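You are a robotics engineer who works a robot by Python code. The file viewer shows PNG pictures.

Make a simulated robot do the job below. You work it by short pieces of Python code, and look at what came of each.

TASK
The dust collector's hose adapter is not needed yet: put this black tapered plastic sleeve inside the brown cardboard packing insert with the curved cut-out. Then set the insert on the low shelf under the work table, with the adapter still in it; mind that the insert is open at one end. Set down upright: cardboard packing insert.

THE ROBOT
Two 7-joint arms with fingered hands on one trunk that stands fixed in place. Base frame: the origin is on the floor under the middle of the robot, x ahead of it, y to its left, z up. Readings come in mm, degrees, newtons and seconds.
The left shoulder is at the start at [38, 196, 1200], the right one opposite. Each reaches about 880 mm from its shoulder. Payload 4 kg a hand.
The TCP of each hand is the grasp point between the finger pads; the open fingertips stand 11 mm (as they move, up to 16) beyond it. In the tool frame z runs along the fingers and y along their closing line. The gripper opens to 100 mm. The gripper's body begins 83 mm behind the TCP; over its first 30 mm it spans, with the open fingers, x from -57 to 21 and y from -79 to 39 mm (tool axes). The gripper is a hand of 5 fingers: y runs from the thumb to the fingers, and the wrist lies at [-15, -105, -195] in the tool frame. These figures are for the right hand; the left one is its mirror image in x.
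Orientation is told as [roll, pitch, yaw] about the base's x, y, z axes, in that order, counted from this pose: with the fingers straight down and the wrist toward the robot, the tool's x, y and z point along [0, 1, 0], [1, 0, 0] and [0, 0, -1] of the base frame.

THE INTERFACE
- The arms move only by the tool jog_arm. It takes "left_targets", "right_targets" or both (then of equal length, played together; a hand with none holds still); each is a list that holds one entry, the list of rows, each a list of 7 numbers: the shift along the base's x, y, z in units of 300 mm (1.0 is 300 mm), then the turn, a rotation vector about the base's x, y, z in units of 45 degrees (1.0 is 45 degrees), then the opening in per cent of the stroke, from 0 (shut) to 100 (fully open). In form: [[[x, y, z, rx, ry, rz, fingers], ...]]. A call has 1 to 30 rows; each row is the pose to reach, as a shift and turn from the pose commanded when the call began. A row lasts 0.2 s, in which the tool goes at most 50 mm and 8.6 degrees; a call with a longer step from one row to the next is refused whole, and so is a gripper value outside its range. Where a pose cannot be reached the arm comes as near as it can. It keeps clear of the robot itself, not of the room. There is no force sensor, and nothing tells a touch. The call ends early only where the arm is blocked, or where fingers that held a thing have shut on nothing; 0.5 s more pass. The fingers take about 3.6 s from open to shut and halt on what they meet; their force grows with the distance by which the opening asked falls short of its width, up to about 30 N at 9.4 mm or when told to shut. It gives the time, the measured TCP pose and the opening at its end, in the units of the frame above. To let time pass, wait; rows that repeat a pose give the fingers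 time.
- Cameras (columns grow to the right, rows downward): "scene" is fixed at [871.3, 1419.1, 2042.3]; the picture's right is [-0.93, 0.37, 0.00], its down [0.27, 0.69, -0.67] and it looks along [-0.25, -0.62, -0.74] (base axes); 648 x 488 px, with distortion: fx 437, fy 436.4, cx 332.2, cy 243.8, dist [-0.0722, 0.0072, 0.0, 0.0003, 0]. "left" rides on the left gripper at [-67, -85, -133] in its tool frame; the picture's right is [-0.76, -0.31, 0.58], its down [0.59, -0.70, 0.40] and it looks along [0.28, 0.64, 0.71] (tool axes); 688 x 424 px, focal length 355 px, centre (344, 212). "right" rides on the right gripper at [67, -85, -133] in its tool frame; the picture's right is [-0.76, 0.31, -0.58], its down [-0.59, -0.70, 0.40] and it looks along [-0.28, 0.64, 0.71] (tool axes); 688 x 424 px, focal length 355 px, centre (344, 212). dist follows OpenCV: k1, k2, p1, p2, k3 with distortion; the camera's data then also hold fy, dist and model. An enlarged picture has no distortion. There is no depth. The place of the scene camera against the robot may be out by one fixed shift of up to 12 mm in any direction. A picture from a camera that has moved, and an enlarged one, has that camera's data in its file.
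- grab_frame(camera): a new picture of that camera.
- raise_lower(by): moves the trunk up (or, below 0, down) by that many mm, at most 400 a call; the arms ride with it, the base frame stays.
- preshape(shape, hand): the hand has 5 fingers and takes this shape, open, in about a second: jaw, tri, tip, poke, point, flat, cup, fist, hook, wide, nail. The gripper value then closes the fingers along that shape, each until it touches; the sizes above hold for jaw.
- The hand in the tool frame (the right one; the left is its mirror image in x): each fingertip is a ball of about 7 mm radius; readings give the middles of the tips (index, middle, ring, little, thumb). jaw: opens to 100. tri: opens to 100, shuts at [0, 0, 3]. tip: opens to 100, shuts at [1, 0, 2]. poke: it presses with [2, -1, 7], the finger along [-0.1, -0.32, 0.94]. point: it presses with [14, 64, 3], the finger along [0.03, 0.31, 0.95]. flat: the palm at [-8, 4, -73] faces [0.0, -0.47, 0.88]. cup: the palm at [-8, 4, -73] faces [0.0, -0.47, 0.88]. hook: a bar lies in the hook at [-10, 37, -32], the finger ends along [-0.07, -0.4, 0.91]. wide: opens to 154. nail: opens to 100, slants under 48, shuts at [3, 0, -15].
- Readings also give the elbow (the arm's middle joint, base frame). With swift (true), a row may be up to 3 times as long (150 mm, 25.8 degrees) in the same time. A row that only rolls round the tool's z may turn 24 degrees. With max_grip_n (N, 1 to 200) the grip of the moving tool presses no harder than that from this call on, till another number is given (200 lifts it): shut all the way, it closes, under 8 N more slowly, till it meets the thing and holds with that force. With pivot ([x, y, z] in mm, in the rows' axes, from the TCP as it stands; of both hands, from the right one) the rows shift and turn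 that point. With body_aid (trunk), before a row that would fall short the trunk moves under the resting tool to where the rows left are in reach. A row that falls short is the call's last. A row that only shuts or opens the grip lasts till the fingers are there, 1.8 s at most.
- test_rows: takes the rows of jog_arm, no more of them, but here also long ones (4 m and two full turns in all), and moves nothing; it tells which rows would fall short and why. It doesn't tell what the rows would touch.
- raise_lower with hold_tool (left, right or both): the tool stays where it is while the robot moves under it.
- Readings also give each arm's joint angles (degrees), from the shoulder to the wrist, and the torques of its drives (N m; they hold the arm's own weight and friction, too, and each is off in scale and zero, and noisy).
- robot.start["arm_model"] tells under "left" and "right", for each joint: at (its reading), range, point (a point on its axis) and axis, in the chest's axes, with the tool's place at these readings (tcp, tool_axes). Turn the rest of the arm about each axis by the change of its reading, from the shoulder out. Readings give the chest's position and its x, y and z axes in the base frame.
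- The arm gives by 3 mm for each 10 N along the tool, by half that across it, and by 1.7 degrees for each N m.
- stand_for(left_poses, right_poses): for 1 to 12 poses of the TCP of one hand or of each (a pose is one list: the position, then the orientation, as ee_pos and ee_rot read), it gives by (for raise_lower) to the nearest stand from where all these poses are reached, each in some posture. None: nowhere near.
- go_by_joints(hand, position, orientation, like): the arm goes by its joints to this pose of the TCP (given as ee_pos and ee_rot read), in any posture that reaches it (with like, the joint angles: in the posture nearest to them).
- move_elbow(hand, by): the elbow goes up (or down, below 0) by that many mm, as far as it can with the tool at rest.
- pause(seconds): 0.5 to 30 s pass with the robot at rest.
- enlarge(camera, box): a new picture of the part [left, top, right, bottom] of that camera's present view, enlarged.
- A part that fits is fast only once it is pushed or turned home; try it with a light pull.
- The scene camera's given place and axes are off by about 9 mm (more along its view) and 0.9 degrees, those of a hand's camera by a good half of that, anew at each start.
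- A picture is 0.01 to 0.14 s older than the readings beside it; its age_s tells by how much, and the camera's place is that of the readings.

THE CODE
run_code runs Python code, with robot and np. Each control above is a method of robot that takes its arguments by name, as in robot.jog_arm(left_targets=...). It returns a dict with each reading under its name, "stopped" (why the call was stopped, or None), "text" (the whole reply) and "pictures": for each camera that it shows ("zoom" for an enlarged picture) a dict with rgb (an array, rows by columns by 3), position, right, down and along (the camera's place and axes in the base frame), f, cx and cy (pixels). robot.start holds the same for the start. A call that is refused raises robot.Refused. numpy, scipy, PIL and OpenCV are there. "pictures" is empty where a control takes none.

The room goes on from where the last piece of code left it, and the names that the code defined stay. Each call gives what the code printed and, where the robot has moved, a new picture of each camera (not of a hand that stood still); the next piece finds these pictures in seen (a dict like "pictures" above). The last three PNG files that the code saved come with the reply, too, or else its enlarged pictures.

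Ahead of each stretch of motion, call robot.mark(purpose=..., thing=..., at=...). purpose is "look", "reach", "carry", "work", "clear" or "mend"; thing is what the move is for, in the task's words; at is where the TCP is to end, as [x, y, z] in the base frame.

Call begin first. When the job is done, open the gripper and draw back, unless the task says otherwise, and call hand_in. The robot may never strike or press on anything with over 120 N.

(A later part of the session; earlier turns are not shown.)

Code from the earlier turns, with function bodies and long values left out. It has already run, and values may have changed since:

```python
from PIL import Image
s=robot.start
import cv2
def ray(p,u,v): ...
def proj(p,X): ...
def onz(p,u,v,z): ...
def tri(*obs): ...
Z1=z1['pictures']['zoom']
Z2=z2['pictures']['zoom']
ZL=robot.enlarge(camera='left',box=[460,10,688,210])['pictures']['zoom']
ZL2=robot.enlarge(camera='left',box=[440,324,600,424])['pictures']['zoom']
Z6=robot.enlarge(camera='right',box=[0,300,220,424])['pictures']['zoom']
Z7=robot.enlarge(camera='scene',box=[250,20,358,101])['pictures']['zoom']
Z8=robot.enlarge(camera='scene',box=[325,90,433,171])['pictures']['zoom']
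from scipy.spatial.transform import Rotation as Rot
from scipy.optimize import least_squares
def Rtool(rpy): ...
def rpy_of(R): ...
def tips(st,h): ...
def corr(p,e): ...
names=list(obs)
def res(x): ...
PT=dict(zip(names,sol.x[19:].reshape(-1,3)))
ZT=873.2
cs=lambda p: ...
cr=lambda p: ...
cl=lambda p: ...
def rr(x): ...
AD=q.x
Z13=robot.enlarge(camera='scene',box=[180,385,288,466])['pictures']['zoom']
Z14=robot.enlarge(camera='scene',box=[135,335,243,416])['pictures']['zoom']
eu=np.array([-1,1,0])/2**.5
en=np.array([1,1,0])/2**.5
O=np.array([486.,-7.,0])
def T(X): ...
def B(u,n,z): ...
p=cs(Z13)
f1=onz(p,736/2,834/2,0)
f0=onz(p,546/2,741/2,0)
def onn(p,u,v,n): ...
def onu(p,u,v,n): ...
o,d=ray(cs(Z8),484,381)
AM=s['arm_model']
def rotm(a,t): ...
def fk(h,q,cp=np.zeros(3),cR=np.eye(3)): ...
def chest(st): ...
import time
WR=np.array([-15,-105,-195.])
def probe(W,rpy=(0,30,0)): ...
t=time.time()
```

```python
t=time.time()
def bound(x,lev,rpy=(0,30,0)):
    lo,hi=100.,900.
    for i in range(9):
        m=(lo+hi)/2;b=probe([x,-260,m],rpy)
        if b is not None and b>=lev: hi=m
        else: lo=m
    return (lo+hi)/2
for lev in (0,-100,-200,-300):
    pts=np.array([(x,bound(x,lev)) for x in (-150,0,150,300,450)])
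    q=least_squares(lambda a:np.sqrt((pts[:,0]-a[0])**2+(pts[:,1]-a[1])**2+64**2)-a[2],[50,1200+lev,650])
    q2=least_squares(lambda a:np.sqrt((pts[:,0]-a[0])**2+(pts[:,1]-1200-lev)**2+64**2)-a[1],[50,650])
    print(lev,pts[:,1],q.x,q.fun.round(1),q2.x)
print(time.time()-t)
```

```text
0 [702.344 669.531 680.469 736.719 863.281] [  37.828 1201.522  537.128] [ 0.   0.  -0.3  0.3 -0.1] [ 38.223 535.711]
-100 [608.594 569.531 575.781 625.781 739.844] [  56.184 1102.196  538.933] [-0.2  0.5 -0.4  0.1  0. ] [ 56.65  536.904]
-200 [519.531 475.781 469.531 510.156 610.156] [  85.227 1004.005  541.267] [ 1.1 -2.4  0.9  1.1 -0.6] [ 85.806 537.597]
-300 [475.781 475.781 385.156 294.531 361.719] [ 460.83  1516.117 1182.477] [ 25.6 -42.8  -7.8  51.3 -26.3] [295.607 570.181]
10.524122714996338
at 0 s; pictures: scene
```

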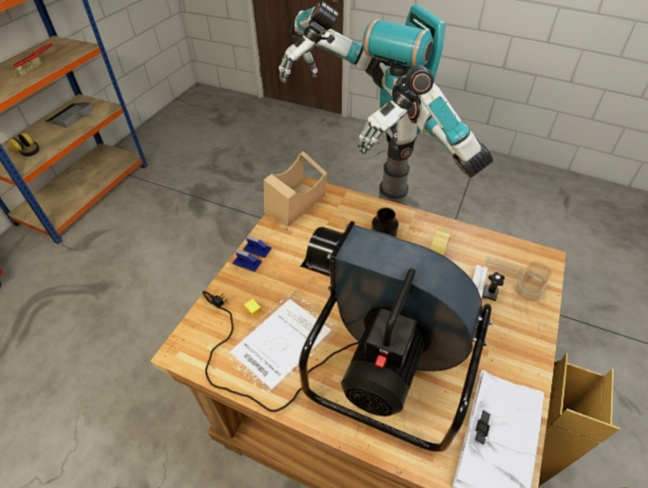

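```python
xs=list(range(-250,900,50))
print('    ',' '.join('%4d'%x for x in xs))
for z in range(900,220,-40):
    print('%4d'%z,' '.join('%4s'%('.' if (b:=probe([x,-330,z],(0,0,0))) is None else int(b)) for x in xs))
def rows_to(st,h,P,R,g):
    P0=np.array(st[h+'_ee_pos']);Ra=Rtool(st[h+'_ee_rot'])
    return list(map(float,np.r_[(np.array(P)-P0)/300,np.degrees(Rot.from_matrix(R@Ra.T).as_rotvec())/45,g]))
r=robot.test_rows(right_targets=[[rows_to(s,'right',[400,-300,z],Rtool([0,0,0]),100) for z in (900,600,500,450,420,400,380,350,300,200)]])
print(r['text'])
```

```text
-250 -200 -150 -100  -50    0   50  100  150  200  250  300  350  400  450  500  550  600  650  700  750  800  850
 900    0    0    0    0    0    0    0    0    0    0    0    0    0    0    0 -100 -200 -300 -300 -300    .    .    .
 860    0    0    0    0    0    0    0    0    0    0    0    0    0    0 -100 -100 -200 -300 -300 -300    .    .    .
 820    0    0    0    0    0    0    0    0    0    0    0    0    0 -100 -100 -200 -200 -300 -300 -300    .    .    .
 780    0    0    0    0    0    0    0    0    0    0    0    0 -100 -100 -100 -200 -200 -300 -300 -300    .    .    .
 740 -100    0    0    0    0    0    0    0    0    0    0 -100 -100 -100 -200 -200 -300 -300 -300 -300    .    .    .
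 700 -100 -100 -100 -100    0    0    0    0    0 -100 -100 -100 -100 -200 -200 -200 -300 -300 -300 -300    .    .    .
 660 -200 -100 -100 -100 -100 -100 -100 -100 -100 -100 -100 -100 -200 -200 -200 -300 -300 -300 -300    .    .    .    .
 620 -200 -200 -200 -100 -100 -100 -100 -100 -100 -100 -100 -200 -200 -200 -300 -300 -300 -300 -300    .    .    .    .
 580 -300 -200 -200 -200 -200 -200 -200 -200 -200 -200 -200 -200 -200 -300 -300 -300 -300 -300    .    .    .    .    .
 540 -300 -300 -200 -200 -200 -200 -200 -200 -200 -200 -200 -200 -300 -300 -300 -300 -300 -300    .    .    .    .    .
 500 -300 -300 -300 -300 -200 -200 -200 -200 -200 -200 -300 -300 -300 -300 -300 -300 -300    .    .    .    .    .    .
 460 -300 -300 -300 -300 -300 -300 -300 -300 -300 -300 -300 -300 -300 -300 -300 -300 -300    .    .    .    .    .    .
 420 -300 -300 -300 -300 -300 -300 -300 -300 -300 -300 -300 -300 -300 -300 -300 -300    .    .    .    .    .    .    .
 380    . -300 -300 -300 -300 -300 -300 -300 -300 -300 -300 -300 -300 -300 -300    .    .    .    .    .    .    .    .
 340    .    .    . -300 -300 -300 -300 -300 -300 -300 -300 -300 -300    .    .    .    .    .    .    .    .    .    .
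 300    .    .    .    .    . -300 -300 -300 -300 -300 -300    .    .    .    .    .    .    .    .    .    .    .    .
 260    .    .    .    .    .    .    .    .    .    .    .    .    .    .    .    .    .    .    .    .    .    .    .
right hand would fall short: row 6, 7, 8, 9, 10 (row 6: the arm is stretched; short by 5.0 mm and 0.0 degrees; the last pose is in reach with the trunk moved by -250.0 mm; with body_aid the robot looks for a place from which the rows are in reach)
right fingertips at the last pose, as now bent (base frame): [[455.0, -294.0, 200.0], [457.0, -311.0, 196.0], [457.0, -328.0, 200.0], [453.0, -343.0, 221.0], [342.0, -300.0, 197.0]]
at 0 s; pictures: scene
```

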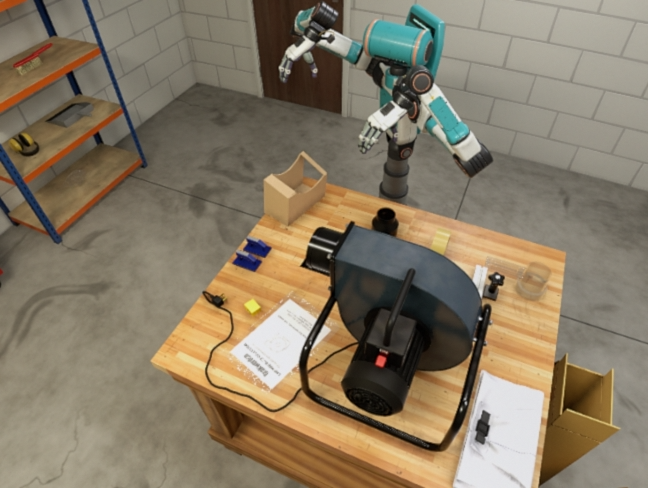

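```python
pts=[]
for x in (-150,0,150,300,450,600):
    lo,hi=100.,900.
    for i in range(9):
        m=(lo+hi)/2
        if probe([x,-330,m],(0,0,0)) is not None: hi=m
        else: lo=m
    pts.append((x,m))
pts=np.array(pts);q=least_squares(lambda a:np.sqrt((pts[:,0]-a[0])**2+(pts[:,1]-a[1])**2+134**2)-a[2],[50,900,650]);print(q.x,q.fun)
A0=np.array([675.0,175.2,ZT]);B0=PT['B0'];D0=PT['D0']
es=(B0-D0);es[2]=0;es/=np.linalg.norm(es);ew=np.array([-es[1],es[0],0]);W=(B0-A0)@ew
IO=D0-ew*W/2;print('yaw',np.degrees(np.arctan2(es[1],es[0])),'W',W,IO)
def I(X): X=np.array(X,float)-IO; return np.stack([X@es,X@ew,X[...,2]],-1)
def IB(a,w,z): return IO+es*a+ew*w+np.array([0,0,z])
def onw(p,u,v,w):
    o,d=ray(p,u,v);t=(w-(o-IO)@ew)/(d@ew);return o+t*d
for n in names[:10]: print(n,I(PT[n]).round(1))
print('near wall',[I(onw(cl(ZL),u,v,W/2)).round(0)[[0,2]].tolist() for u,v in [(248,217),(315,230),(350,249),(400,268),(450,282),(520,292),(580,295),(640,294),(686,304)]])
print('near wall s',[I(onw(cs(Z1),u,v,W/2)).round(0)[[0,2]].tolist() for u,v in [(274,303),(309,282),(330,284),(355,277),(380,260),(405,235),(428,205),(443,197)]])
print('far wall',[I(onw(cl(ZL),u,v,-W/2)).round(0)[[0,2]].tolist() for u,v in [(331,32),(408,28),(440,46),(490,61),(550,67),(620,61),(686,43)]])
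print('wall thickness',I(onz(cl(ZL),520,292,ZT+85)),I(onz(cl(ZL),520,285,ZT+85)),I(onz(cr(Z6),489,88,1023.4)),I(onz(cr(Z6),472,88,1023.4)))
# hand joints
Rr=Rtool(s['right_ee_rot']);Pr=np.array(s['right_ee_pos'])
for n,u,v,x in [('iMCP',246,243,12),('iPIP',232,312,12),('iDIP',219,349,8),('itip',213,371,6),('tbase',340,200,0),('tMCP',369,266,0),('tIP',387,307,0),('ttip',385,339,0),('cam',482,118,67),('palm',290,245,20)]:
    o,d=ray(cs(Z7),u,v);o=Rr.T@(o-Pr);d=Rr.T@d;print(n,(o+d*(x-o[0])/d[0]).round(0))
# adapter overlay
def draw(p,curves,name,sc=2,gam=0.6):
    im=np.ascontiguousarray(cv2.resize((255*(p['rgb']/255)**gam).astype(np.uint8),None,fx=sc,fy=sc,interpolation=cv2.INTER_CUBIC))
    for c in curves:
        cv2.polylines(im,[np.round(proj(p,c)*sc).astype(np.int32)],False,(0,255,0),1,cv2.LINE_AA)
    Image.fromarray(im).save(name)
def circ(c,r,z): t=np.linspace(0,2*np.pi,60);return np.stack([c[0]+r*np.cos(t),c[1]+r*np.sin(t),0*t+z],1)
cv=[circ(AD,34.2,972),circ(AD,34.2,950),circ(AD,50,925),circ(AD,50,ZT)]
draw(cs(Z2),cv,'a.png');draw(cl(ZL2),cv,'b.png')
```

```text
[119.438 895.121 629.523] [-0.009 -0.436  1.07  -0.644 -0.135  0.153]
yaw 30.60589354994906 W 123.54863656619851 [451.267 114.627 873.297]
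A [202.2 -61.9 151.5]
B [204.5  61.3 129. ]
B0 [223.4  61.8  -0. ]
D0 [-0.  61.8  0. ]
C [-21.2 -63.4 150.1]
flapA [162.2 -57.4 150.3]
flapB [162.2  56.6 126.9]
stripD [-19.5  56.2 100.9]
stripD2 [ -1.7  56.3 103.2]
stripC2 [ -1.8 -57.8 151.3]
near wall [[204.0, 130.0], [162.0, 124.0], [144.0, 109.0], [117.0, 95.0], [91.0, 88.0], [57.0, 89.0], [30.0, 95.0], [7.0, 105.0], [-10.0, 102.0]]
near wall s [[206.0, 131.0], [164.0, 124.0], [139.0, 105.0], [107.0, 91.0], [74.0, 88.0], [40.0, 94.0], [8.0, 106.0], [-13.0, 102.0]]
far wall [[202.0, 152.0], [157.0, 151.0], [141.0, 136.0], [116.0, 123.0], [87.0, 118.0], [56.0, 121.0], [31.0, 132.0]]
wall thickness [57.752 59.366 84.903] [59.309 55.162 84.903] [-21.076 -63.511 150.103] [-20.966 -58.528 150.103]
iMCP [ 12.  30. -77.]
iPIP [ 12.  42. -38.]
iDIP [  8.  51. -14.]
itip [ 6. 55. -0.]
tbase [  0. -33. -88.]
tMCP [  0. -50. -45.]
tIP [  0. -60. -17.]
ttip [ -0. -58.   3.]
cam [  67.  -98. -151.]
palm [ 20.   5. -76.]
at 0 s; pictures: scene, a.png, b.png
```

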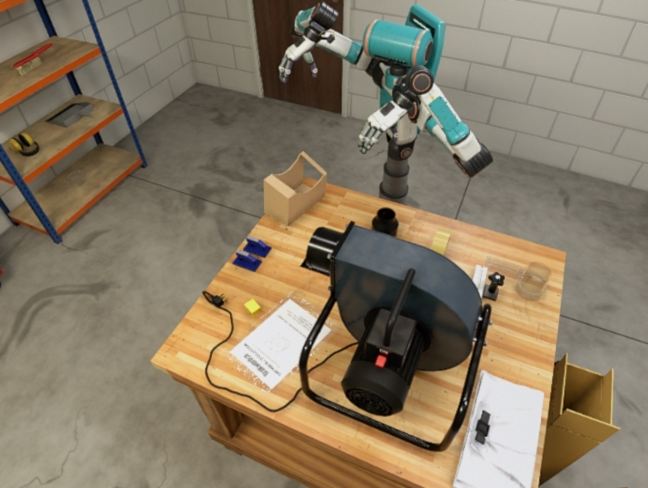

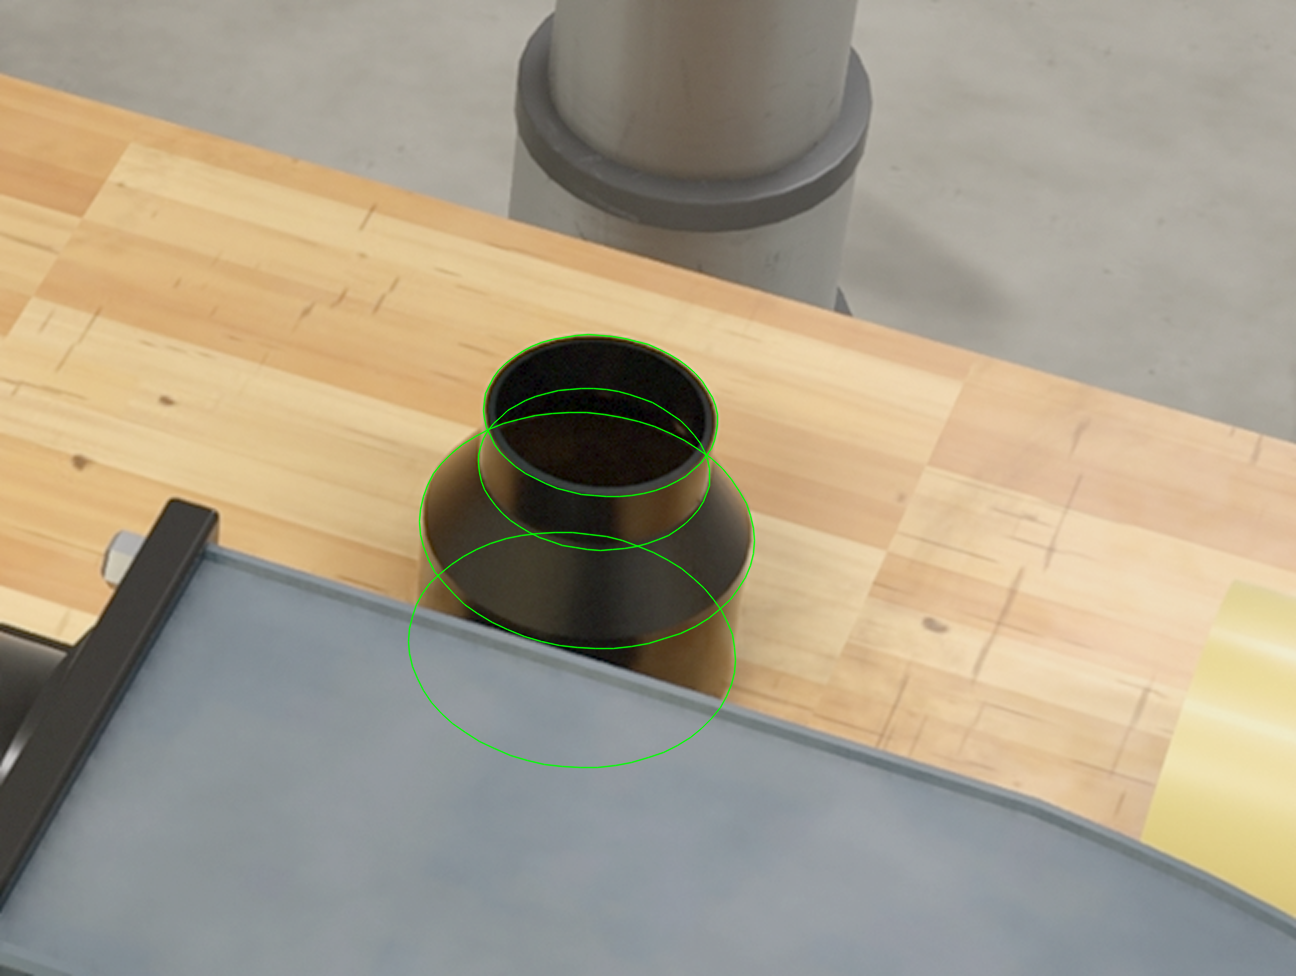

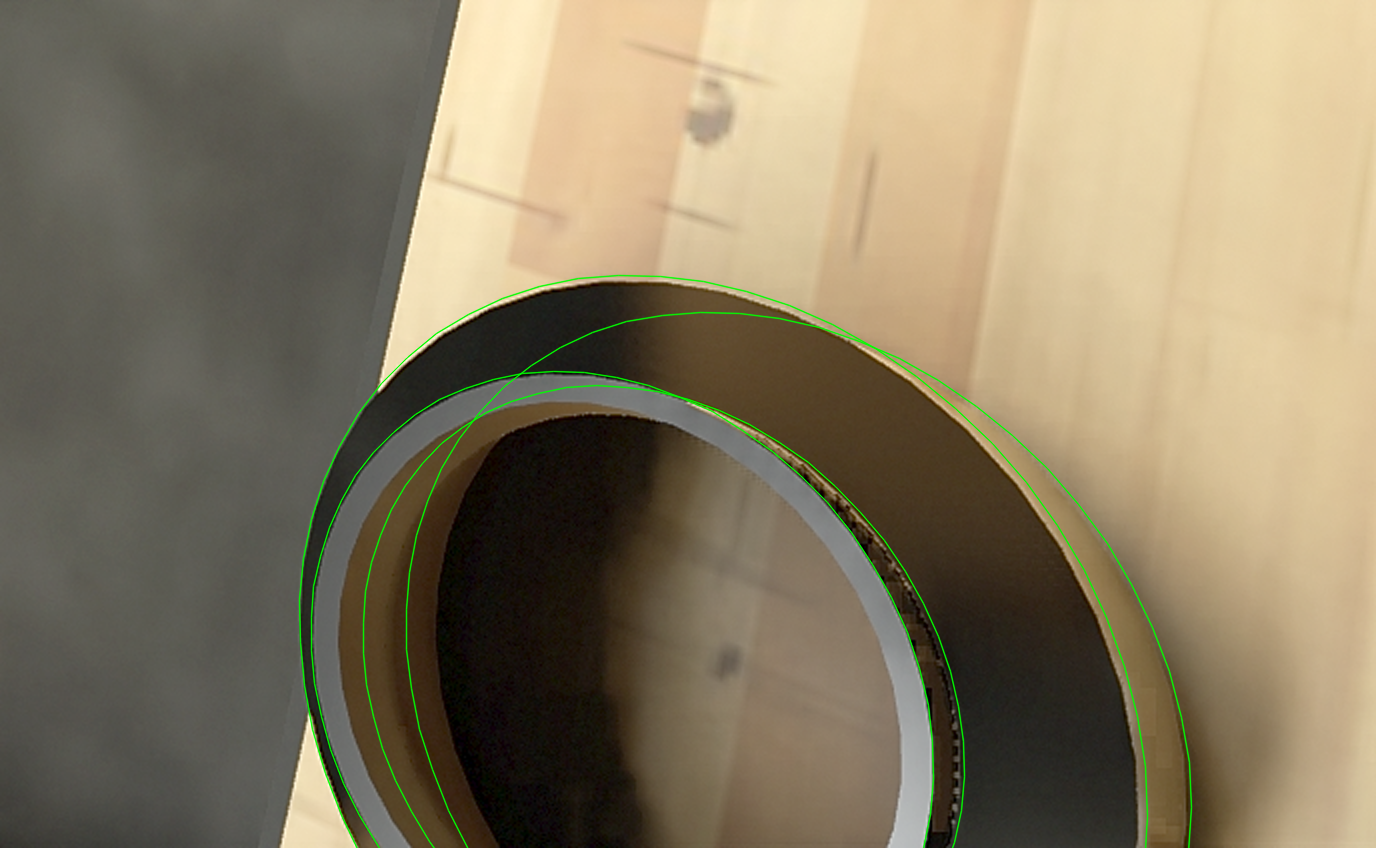

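```python
from scipy.spatial.transform import Slerp
from scipy.interpolate import CubicSpline
ST=dict(s)
CMD={h:[np.array(s[h+'_ee_pos'],float),Rtool([0,0,0]),100.] for h in ('left','right')}
def upd(r):
    ST.update({k:v for k,v in r.items() if k!='pictures'});return r
def show(h):
    print('t',ST['time_s'],'stopped',ST['stopped'])
    for k in ('_ee_pos','_ee_rot','_width','_fingertips','_joint angles','_joint torques','_elbow'): print(' ',h+k,ST[h+k])
    print('  chest',ST['chest position'],ST['chest axes'][2],'cmd',CMD[h][0],rpy_of(CMD[h][1]))
def plan(h,wps,v=40.,w=7.,blend=40.,nmin=3):
    # wps: list of (P,R,g); rounded corners, eased speed
    K=[tuple(CMD[h])]+[(np.array(P,float),R,g) for P,R,g in wps]
    L=[max(np.linalg.norm(b[0]-a[0]),np.degrees(Rot.from_matrix(b[1]@a[1].T).magnitude())*v/w,1e-3) for a,b in zip(K,K[1:])]
    c=np.r_[0,np.cumsum(L)]
    V=np.array([np.r_[k[0],Rot.from_matrix(k[1]@K[0][1].T).as_rotvec(),k[2]] for k in K])
    f=lambda t:np.stack([np.interp(t,c,V[:,j]) for j in range(7)],-1)
    n=nmin
    while True:
        sp=np.array([min(1,(i+.6)/2.6,(n-i-.4)/2.6) for i in range(n)])
        if sp.max()*c[-1]/sp.sum()<=v: break
        n+=1
    out=[]
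    for t in np.cumsum(sp)/sp.sum()*c[-1]:
        b=max(0,min(blend,t,c[-1]-t));x=f(t+np.linspace(-b,b,21)).mean(0)
        out.append((x[:3],Rot.from_rotvec(x[3:6]).as_matrix()@K[0][1],float(np.clip(x[6],0,100))))
    return out
def rows(h,pl): return [list(map(float,np.r_[(P-CMD[h][0])/300,np.degrees(Rot.from_matrix(R@CMD[h][1].T).as_rotvec())/45,g])) for P,R,g in pl]
def test(h,pl): print(len(pl),'rows:',robot.test_rows(**{h+'_targets':[rows(h,pl)]})['text'])
def run(h,pl,**kw):
    r=upd(robot.jog_arm(**{h+'_targets':[rows(h,pl)]},**kw))
    CMD[h]=list(pl[-1])
    if r['stopped'] or np.linalg.norm(np.array(r[h+'_ee_pos'])-pl[-1][0])>5: print('!!',r['text'])
    show(h);return r
YAW=30.6
RL=Rtool([0,0,YAW])
robot.mark(purpose='reach',thing='hose adapter',at=[289.5,444.3,961])
upd(robot.preshape(shape='tri',hand='left'));show('left')
pl=plan('left',[([289.5,444.3,1025],RL,100)])
test('left',pl)
r=run('left',pl)
```

```text
t 0.9 stopped None
  left_ee_pos [337.0, 423.5, 1269.1]
  left_ee_rot [0.0, 0.0, -0.1]
  left_width 99.7
  left_fingertips [[-9.8, 54.8, -0.2], [8.9, 57.2, 4.2], [24.1, -15.6, -35.2], [35.6, -13.2, -41.2], [-0.1, -58.1, 3.6]]
  left_joint angles [12.4, 88.9, 45.3, 114.8, 96.6, -106.1, 25.1]
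  left_joint torques [6.19, 14.33, 5.43, -1.06, -0.19, 0.77, -0.01]
  left_elbow [53.7, 540.0, 1218.8]
  chest [18.4, 0.5, 1200.8] [0.0591, 0.0002, 0.9983] cmd [ 337.1  423.5 1269.1] [0. 0. 0.]
9 rows: left hand would fall short: row 9 (row 9: joint 4 at its end (1 is at the shoulder); short by 9.0 mm and 1.0 degrees; the last pose is in reach with the trunk moved by -50.0 mm; with body_aid the robot looks for a place from which the rows are in reach)
left fingertips at the last pose, as now bent (base frame): [[341.0, 464.0, 1026.0], [333.0, 481.0, 1022.0], [264.0, 457.0, 1061.0], [260.0, 468.0, 1067.0], [239.0, 415.0, 1023.0]]
!! time_s: 3.1
left_ee_pos: [290.9, 446.9, 1033.5]
left_ee_rot: [-0.3, 0.1, 29.5]
left_width: 99.7
left_shape: tri
left_fingertips: [[-9.8, 54.8, -0.2], [8.9, 57.2, 4.2], [24.3, -15.8, -41.2], [34.1, -14.9, -49.1], [-0.1, -58.1, 3.6]]
left_joint angles: [-32.3, 54.0, 63.5, 143.9, 59.1, -100.1, 42.7]
left_joint torques: [2.2, 10.07, 5.24, 1.02, -0.41, 0.55, -0.02]
left_elbow: [-54.8, 489.4, 1047.5]
left hand out of reach, approached as far as the arm can: row 9 (row 9: joint 4 at its end (1 is at the shoulder); short by 9.0 mm and 1.0 degrees)
right_ee_pos: [450.8, 0.4, 1305.7]
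right_ee_rot: [0.1, 0.0, 0.1]
right_width: 100.0
right_shape: jaw
right_fingertips: [[6.6, 54.9, -0.4], [-10.9, 57.3, 3.8], [-28.0, 57.5, -0.7], [-44.0, 51.7, -20.6], [-0.1, -58.0, 3.0]]
right_joint angles: [119.7, 21.9, -67.4, 101.1, -96.6, 109.8, -103.9]
right_joint torques: [16.4, -0.62, 4.43, -2.34, -0.66, -0.23, 0.01]
right_elbow: [327.1, -294.9, 1357.9]
left joints allow a turn about the tool's z of: [160.0, 0.0]
trunk travel left (down, up): [-398.0, 348.0]
chest position: [18.9, 0.1, 1200.2]
chest axes: [[0.9982, -0.0001, -0.0594], [0.0001, 1.0, -0.0001], [0.0594, 0.0001, 0.9982]]
t 3.1 stopped None
  left_ee_pos [290.9, 446.9, 1033.5]
  left_ee_rot [-0.3, 0.1, 29.5]
  left_width 99.7
  left_fingertips [[-9.8, 54.8, -0.2], [8.9, 57.2, 4.2], [24.3, -15.8, -41.2], [34.1, -14.9, -49.1], [-0.1, -58.1, 3.6]]
  left_joint angles [-32.3, 54.0, 63.5, 143.9, 59.1, -100.1, 42.7]
  left_joint torques [2.2, 10.07, 5.24, 1.02, -0.41, 0.55, -0.02]
  left_elbow [-54.8, 489.4, 1047.5]
  chest [18.9, 0.1, 1200.2] [0.0594, 0.0001, 0.9982] cmd [ 289.5  444.3 1025. ] [ 0.   0.  30.6]
at 3 s; pictures: scene, left
```

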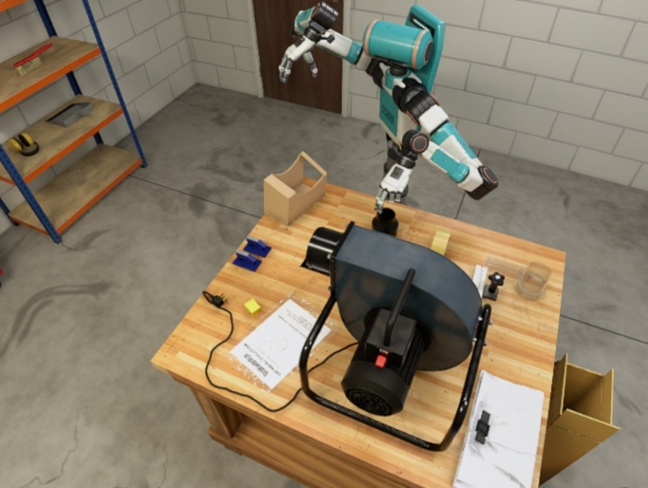

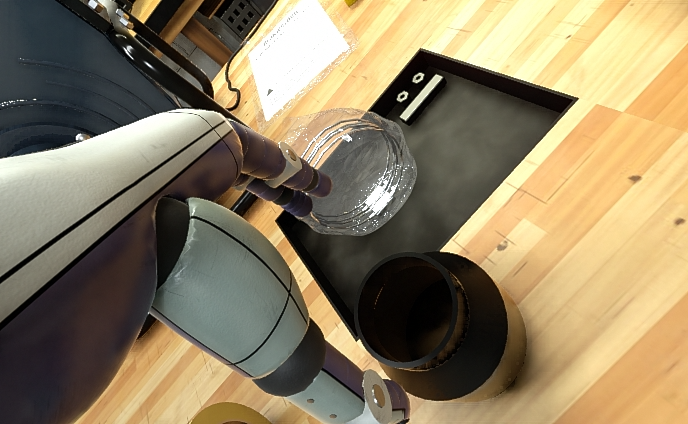

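```python
L1=seen['left']
print(robot.test_rows(left_targets=[[[0,0,0,0,0,0,100]]])['text']);print(tips(ST,'left'))
L1z=robot.enlarge(camera='left',box=[330,235,550,415])['pictures']['zoom']
L1k=robot.enlarge(camera='left',box=[480,80,688,270])['pictures']['zoom']
cv=[circ(AD,34.2,972),circ(AD,34.2,950),circ(AD,49.5,927),circ(AD,49.5,ZT)]
draw(cl(L1z),cv,'a.png')
draw(cl(L1k),[circ(PT['k1'],4,ZT),circ(PT['k2'],4,ZT)],'b.png',gam=1)
```

```text
every row is in reach
left fingertips at the last pose, as now bent (base frame): [[344.0, 465.0, 1033.0], [337.0, 481.0, 1029.0], [266.0, 459.0, 1075.0], [262.0, 468.0, 1083.0], [241.0, 417.0, 1031.0]]
[[ 343.421  465.357 1033.656]
 [ 336.306  482.79  1029.154]
 [ 265.139  460.492 1074.6  ]
 [ 261.088  469.507 1082.447]
 [ 240.385  418.184 1030.002]]
at 3 s; pictures: scene, a.png, b.png
```

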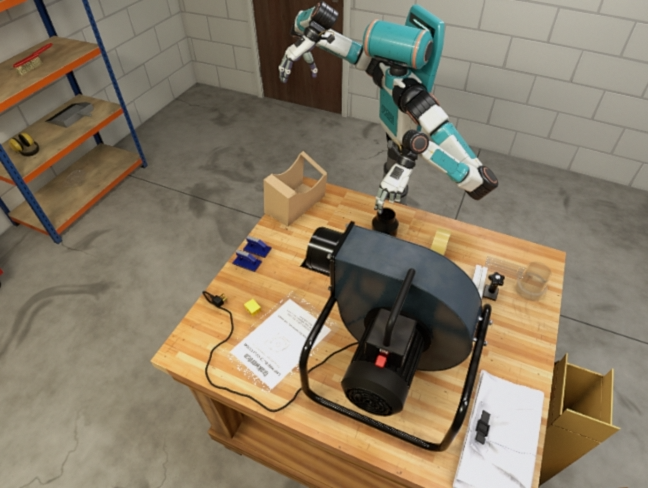

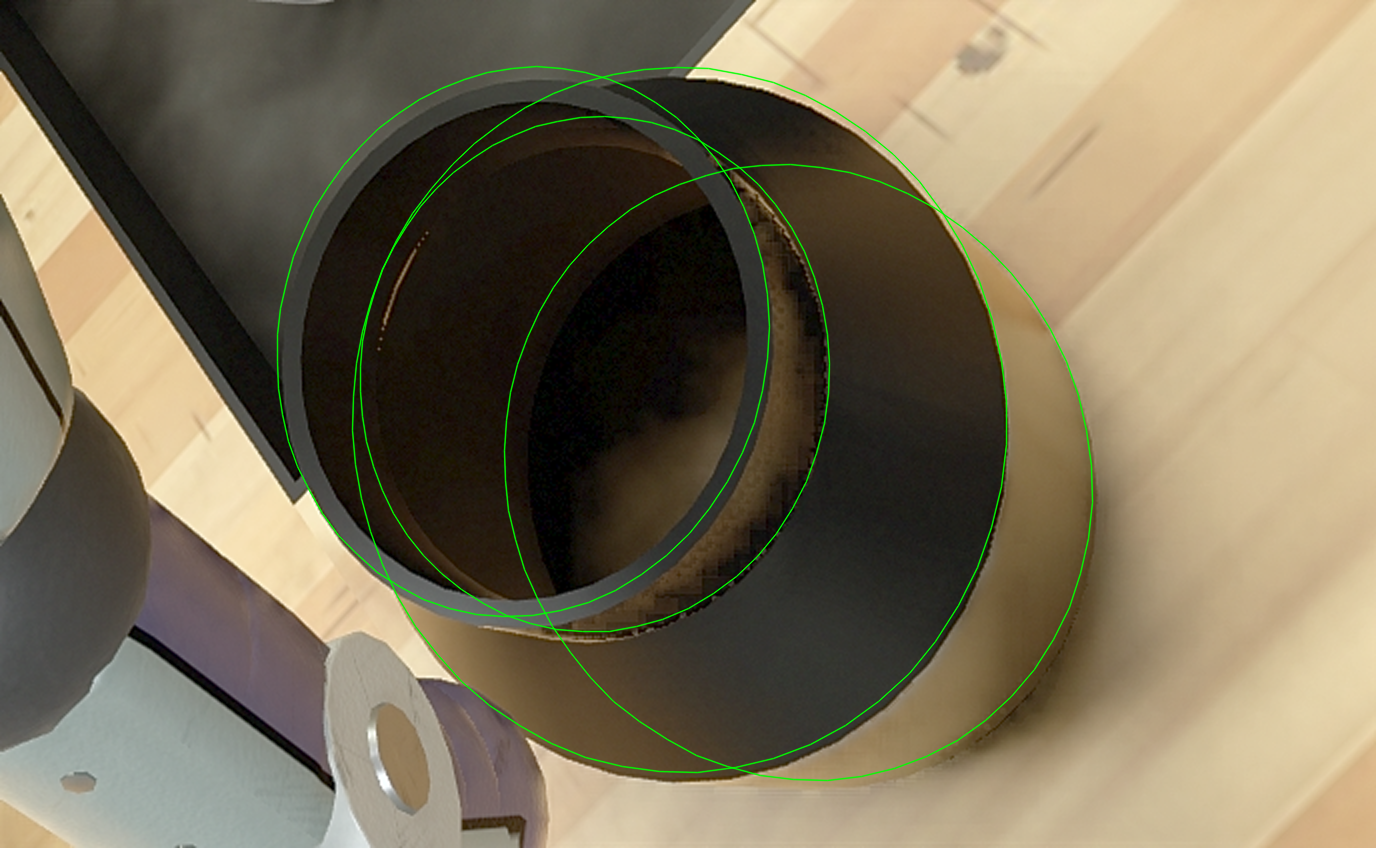

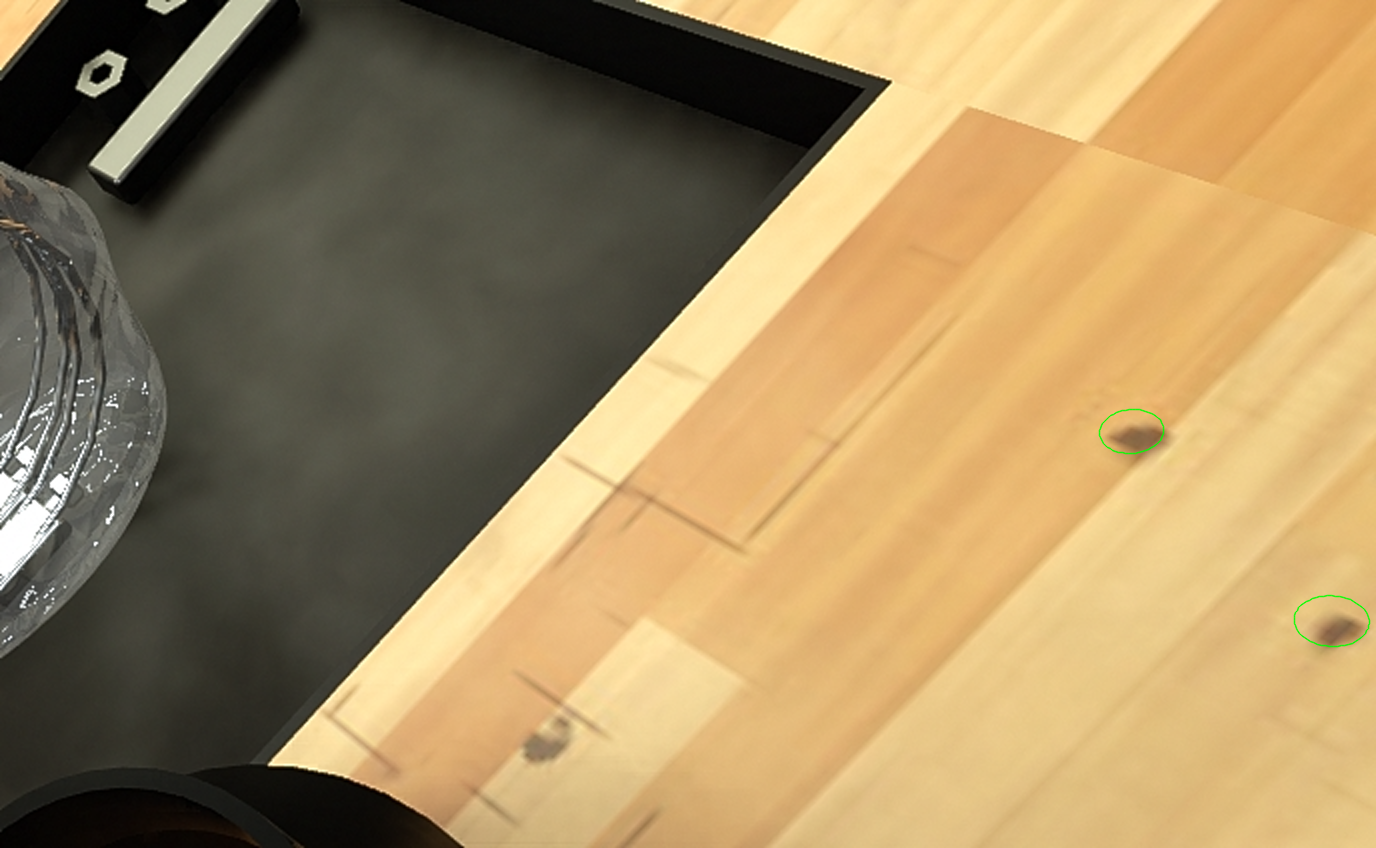

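```python
def test(h,pl):
    t=robot.test_rows(**{h+'_targets':[rows(h,pl)]})['text'];print(len(pl),'rows:',t);return t.startswith('every row is in reach')
CMD['left']=[np.array(ST['left_ee_pos'])+[0.4,-0.8,0],Rtool([-0.3,0.1,29.4]),100.]
RG=Rtool([0,0,12])
pl=plan('left',[([288.5,444.3,1000],Rtool([0,0,16]),100),([288.5,444.3,961],RG,100)],v=25,w=5,blend=15)
if test('left',pl):
    r=run('left',pl)
    Zs=robot.enlarge(camera='scene',box=[335,165,443,246])
```

```text
7 rows: every row is in reach
left fingertips at the last pose, as now bent (base frame): [[344.0, 446.0, 961.0], [343.0, 464.0, 957.0], [268.0, 464.0, 1002.0], [267.0, 474.0, 1010.0], [232.0, 432.0, 958.0]]
t 4.9 stopped None
  left_ee_pos [290.0, 444.2, 959.5]
  left_ee_rot [0.3, 0.2, 12.0]
  left_width 99.7
  left_fingertips [[-9.8, 54.8, -0.2], [8.9, 57.2, 4.2], [24.3, -15.8, -41.2], [34.1, -14.9, -49.1], [-0.1, -58.1, 3.6]]
  left_joint angles [-36.6, 43.2, 57.1, 139.9, 58.3, -84.3, 17.7]
  left_joint torques [0.4, 9.03, 5.64, 3.22, -0.05, 0.72, -0.03]
  left_elbow [-99.1, 452.1, 1009.4]
  chest [18.8, 0.1, 1200.2] [0.0593, 0.0001, 0.9982] cmd [288.5 444.3 961. ] [ 0.  0. 12.]
at 5 s; pictures: scene, left, 702_zoom.png
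```

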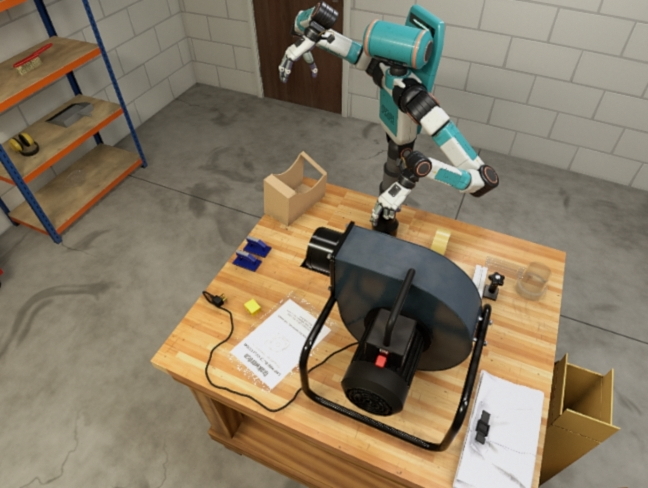

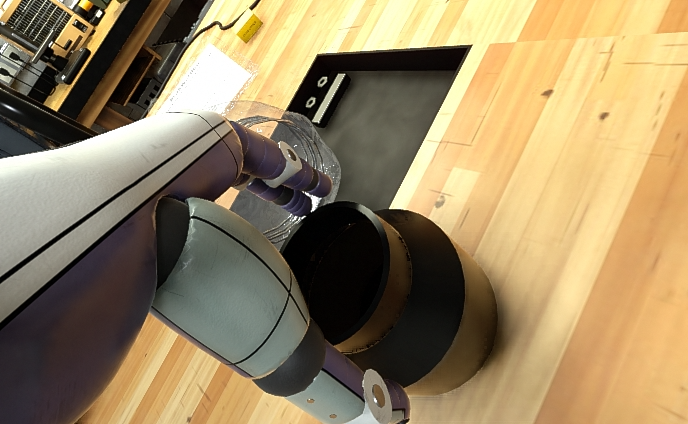

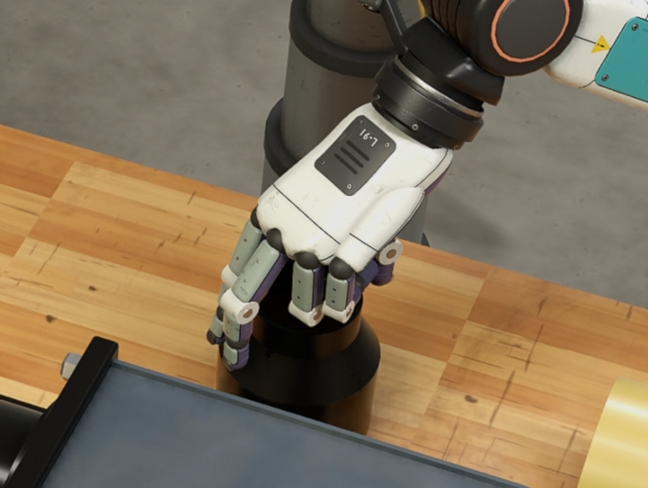

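```python
def grip(h,g,**kw): return run(h,[(CMD[h][0],CMD[h][1],g)],**kw)
r=grip('left',0,max_grip_n=12)
L2=robot.enlarge(camera='left',box=[260,180,520,410])['pictures']['zoom']
ADc=[288.5,444.4]
cv=[circ(ADc,34.2,972),circ(ADc,34.2,950),circ(ADc,49.5,927),circ(ADc,49.5,ZT)]
draw(cl(L2),cv,'a.png')
```

```text
t 7.4 stopped None
  left_ee_pos [289.9, 444.2, 959.8]
  left_ee_rot [0.3, 0.3, 12.1]
  left_width 58.9
  left_fingertips [[-8.8, 36.6, 3.8], [9.4, 35.0, 4.4], [23.0, -18.1, -47.2], [31.9, -17.0, -57.1], [0.4, -40.3, 3.1]]
  left_joint angles [-36.6, 43.4, 57.1, 139.9, 58.3, -84.4, 17.9]
  left_joint torques [0.51, 9.38, 6.17, 2.92, -0.16, 0.81, 0.0]
  left_elbow [-95.6, 452.0, 1011.8]
  chest [18.8, 0.1, 1200.2] [0.0594, 0.0001, 0.9982] cmd [288.5 444.3 961. ] [ 0.  0. 12.]
at 7 s; pictures: scene, left, a.png
```

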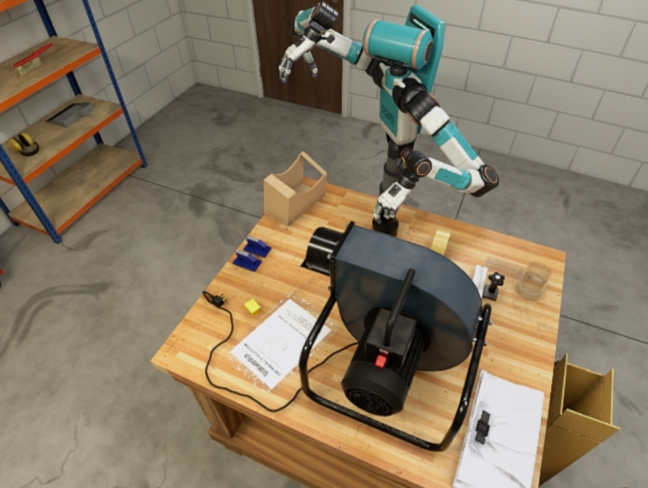

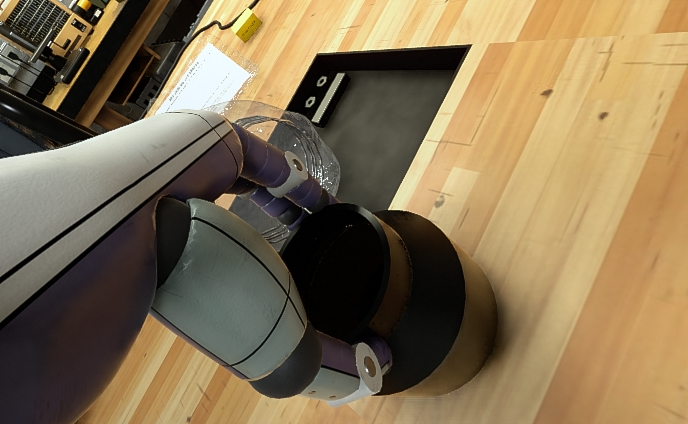

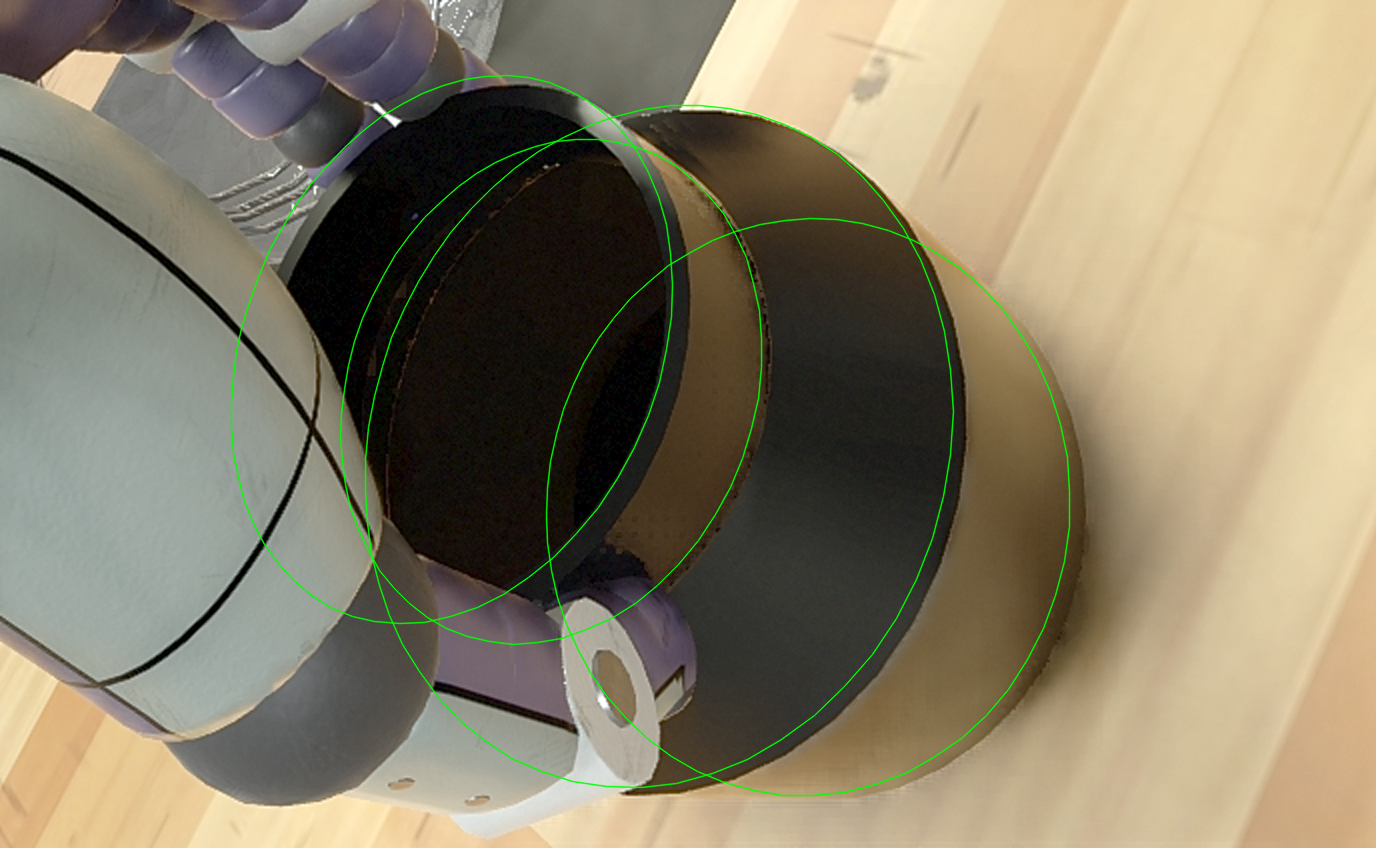

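```python
GRASP_Z=ST['left_ee_pos'][2]
def IZ(a,w,z): P=IB(a,w,0);P[2]=z;return P
pl=plan('left',[([295,440,1020],RG,0),(IZ(76,200,1100),Rtool([0,0,20]),0),(IZ(84,3,1100),RL,0)],v=38,w=6,blend=45)
robot.mark(purpose='carry',thing='hose adapter',at=IZ(84,0,965).round().tolist())
if test('left',pl):
    r=run('left',pl)
    Zs=robot.enlarge(camera='scene',box=[240,110,372,230])['pictures']['zoom']
```

```text
14 rows: every row is in reach
left fingertips at the last pose, as now bent (base frame): [[558.0, 170.0, 1096.0], [549.0, 186.0, 1096.0], [495.0, 170.0, 1147.0], [491.0, 178.0, 1156.0], [488.0, 139.0, 1097.0]]
t 10.7 stopped None
  left_ee_pos [523.2, 159.0, 1097.1]
  left_ee_rot [0.1, 0.2, 30.6]
  left_width 58.6
  left_fingertips [[-8.8, 36.6, 3.8], [8.5, 35.9, 3.7], [22.8, -20.0, -54.7], [31.8, -17.0, -63.5], [0.4, -40.3, 3.1]]
  left_joint angles [-44.5, 143.6, 54.8, 115.1, 80.3, -77.5, 104.6]
  left_joint torques [16.35, 1.79, 6.73, -2.96, -0.64, -0.1, 0.02]
  left_elbow [264.8, 380.0, 1385.9]
  chest [19.1, 0.0, 1200.0] [0.0596, 0.0, 0.9982] cmd [ 522.038  159.976 1100.   ] [ 0.   0.  30.6]
at 11 s; pictures: scene, left, 709_zoom.png
```

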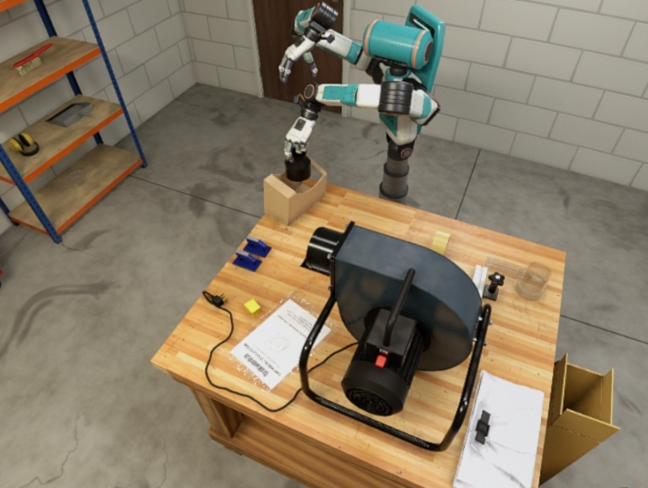

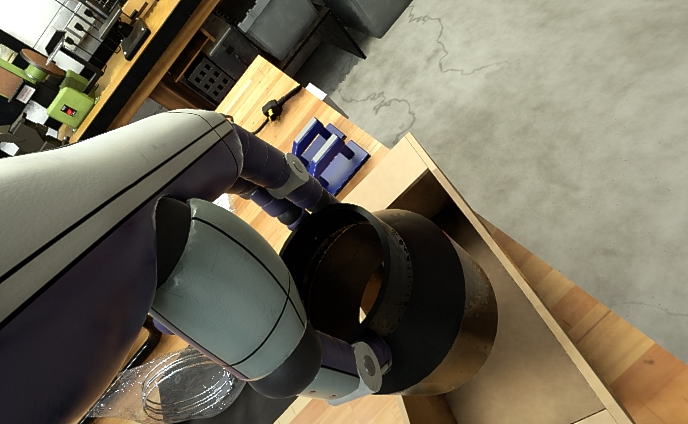

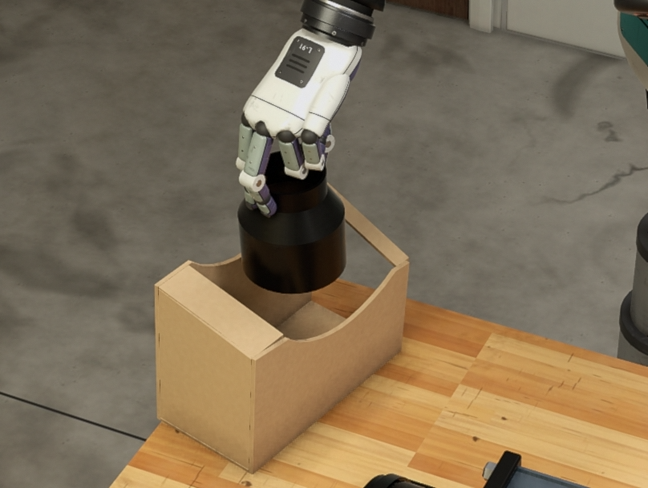

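```python
L3=robot.enlarge(camera='left',box=[260,120,688,424])['pictures']['zoom']
NW=[(223,0),(204.5,129),(162,124),(144,109),(117,95),(91,88),(57,89),(30,95),(7,105),(-14,102),(0,0),(223,0)]
FW=[(223,0),(202,151.5),(157,151),(141,136),(116,123),(87,118),(56,121),(31,132),(0,151),(-21,150),(0,0),(223,0)]
def insert_curves():
    cv=[np.array([IB(a,w,z) for a,z in NW]) for w in (61.8,57)]+[np.array([IB(a,w,z) for a,z in FW]) for w in (-61.8,-57)]
    cv+=[np.array([IB(162,-57,150),IB(162,57,127)]),np.array([IB(-2,-57,151),IB(-2,57,103)])]
    return cv
P=np.array(ST['left_ee_pos']);c=P+Rtool(ST['left_ee_rot'])@np.array([-1,-3,0])
cv=insert_curves()+[circ(c,34,P[2]+12),circ(c,49.5,P[2]-33),circ(c,49.5,P[2]-86.6)]
draw(cl(L3),cv,'a.png');draw(cs(Zs),cv,'b.png');print(I(c))
```

```text
[ 81.504   0.569 223.811]
at 11 s; pictures: a.png, b.png
```

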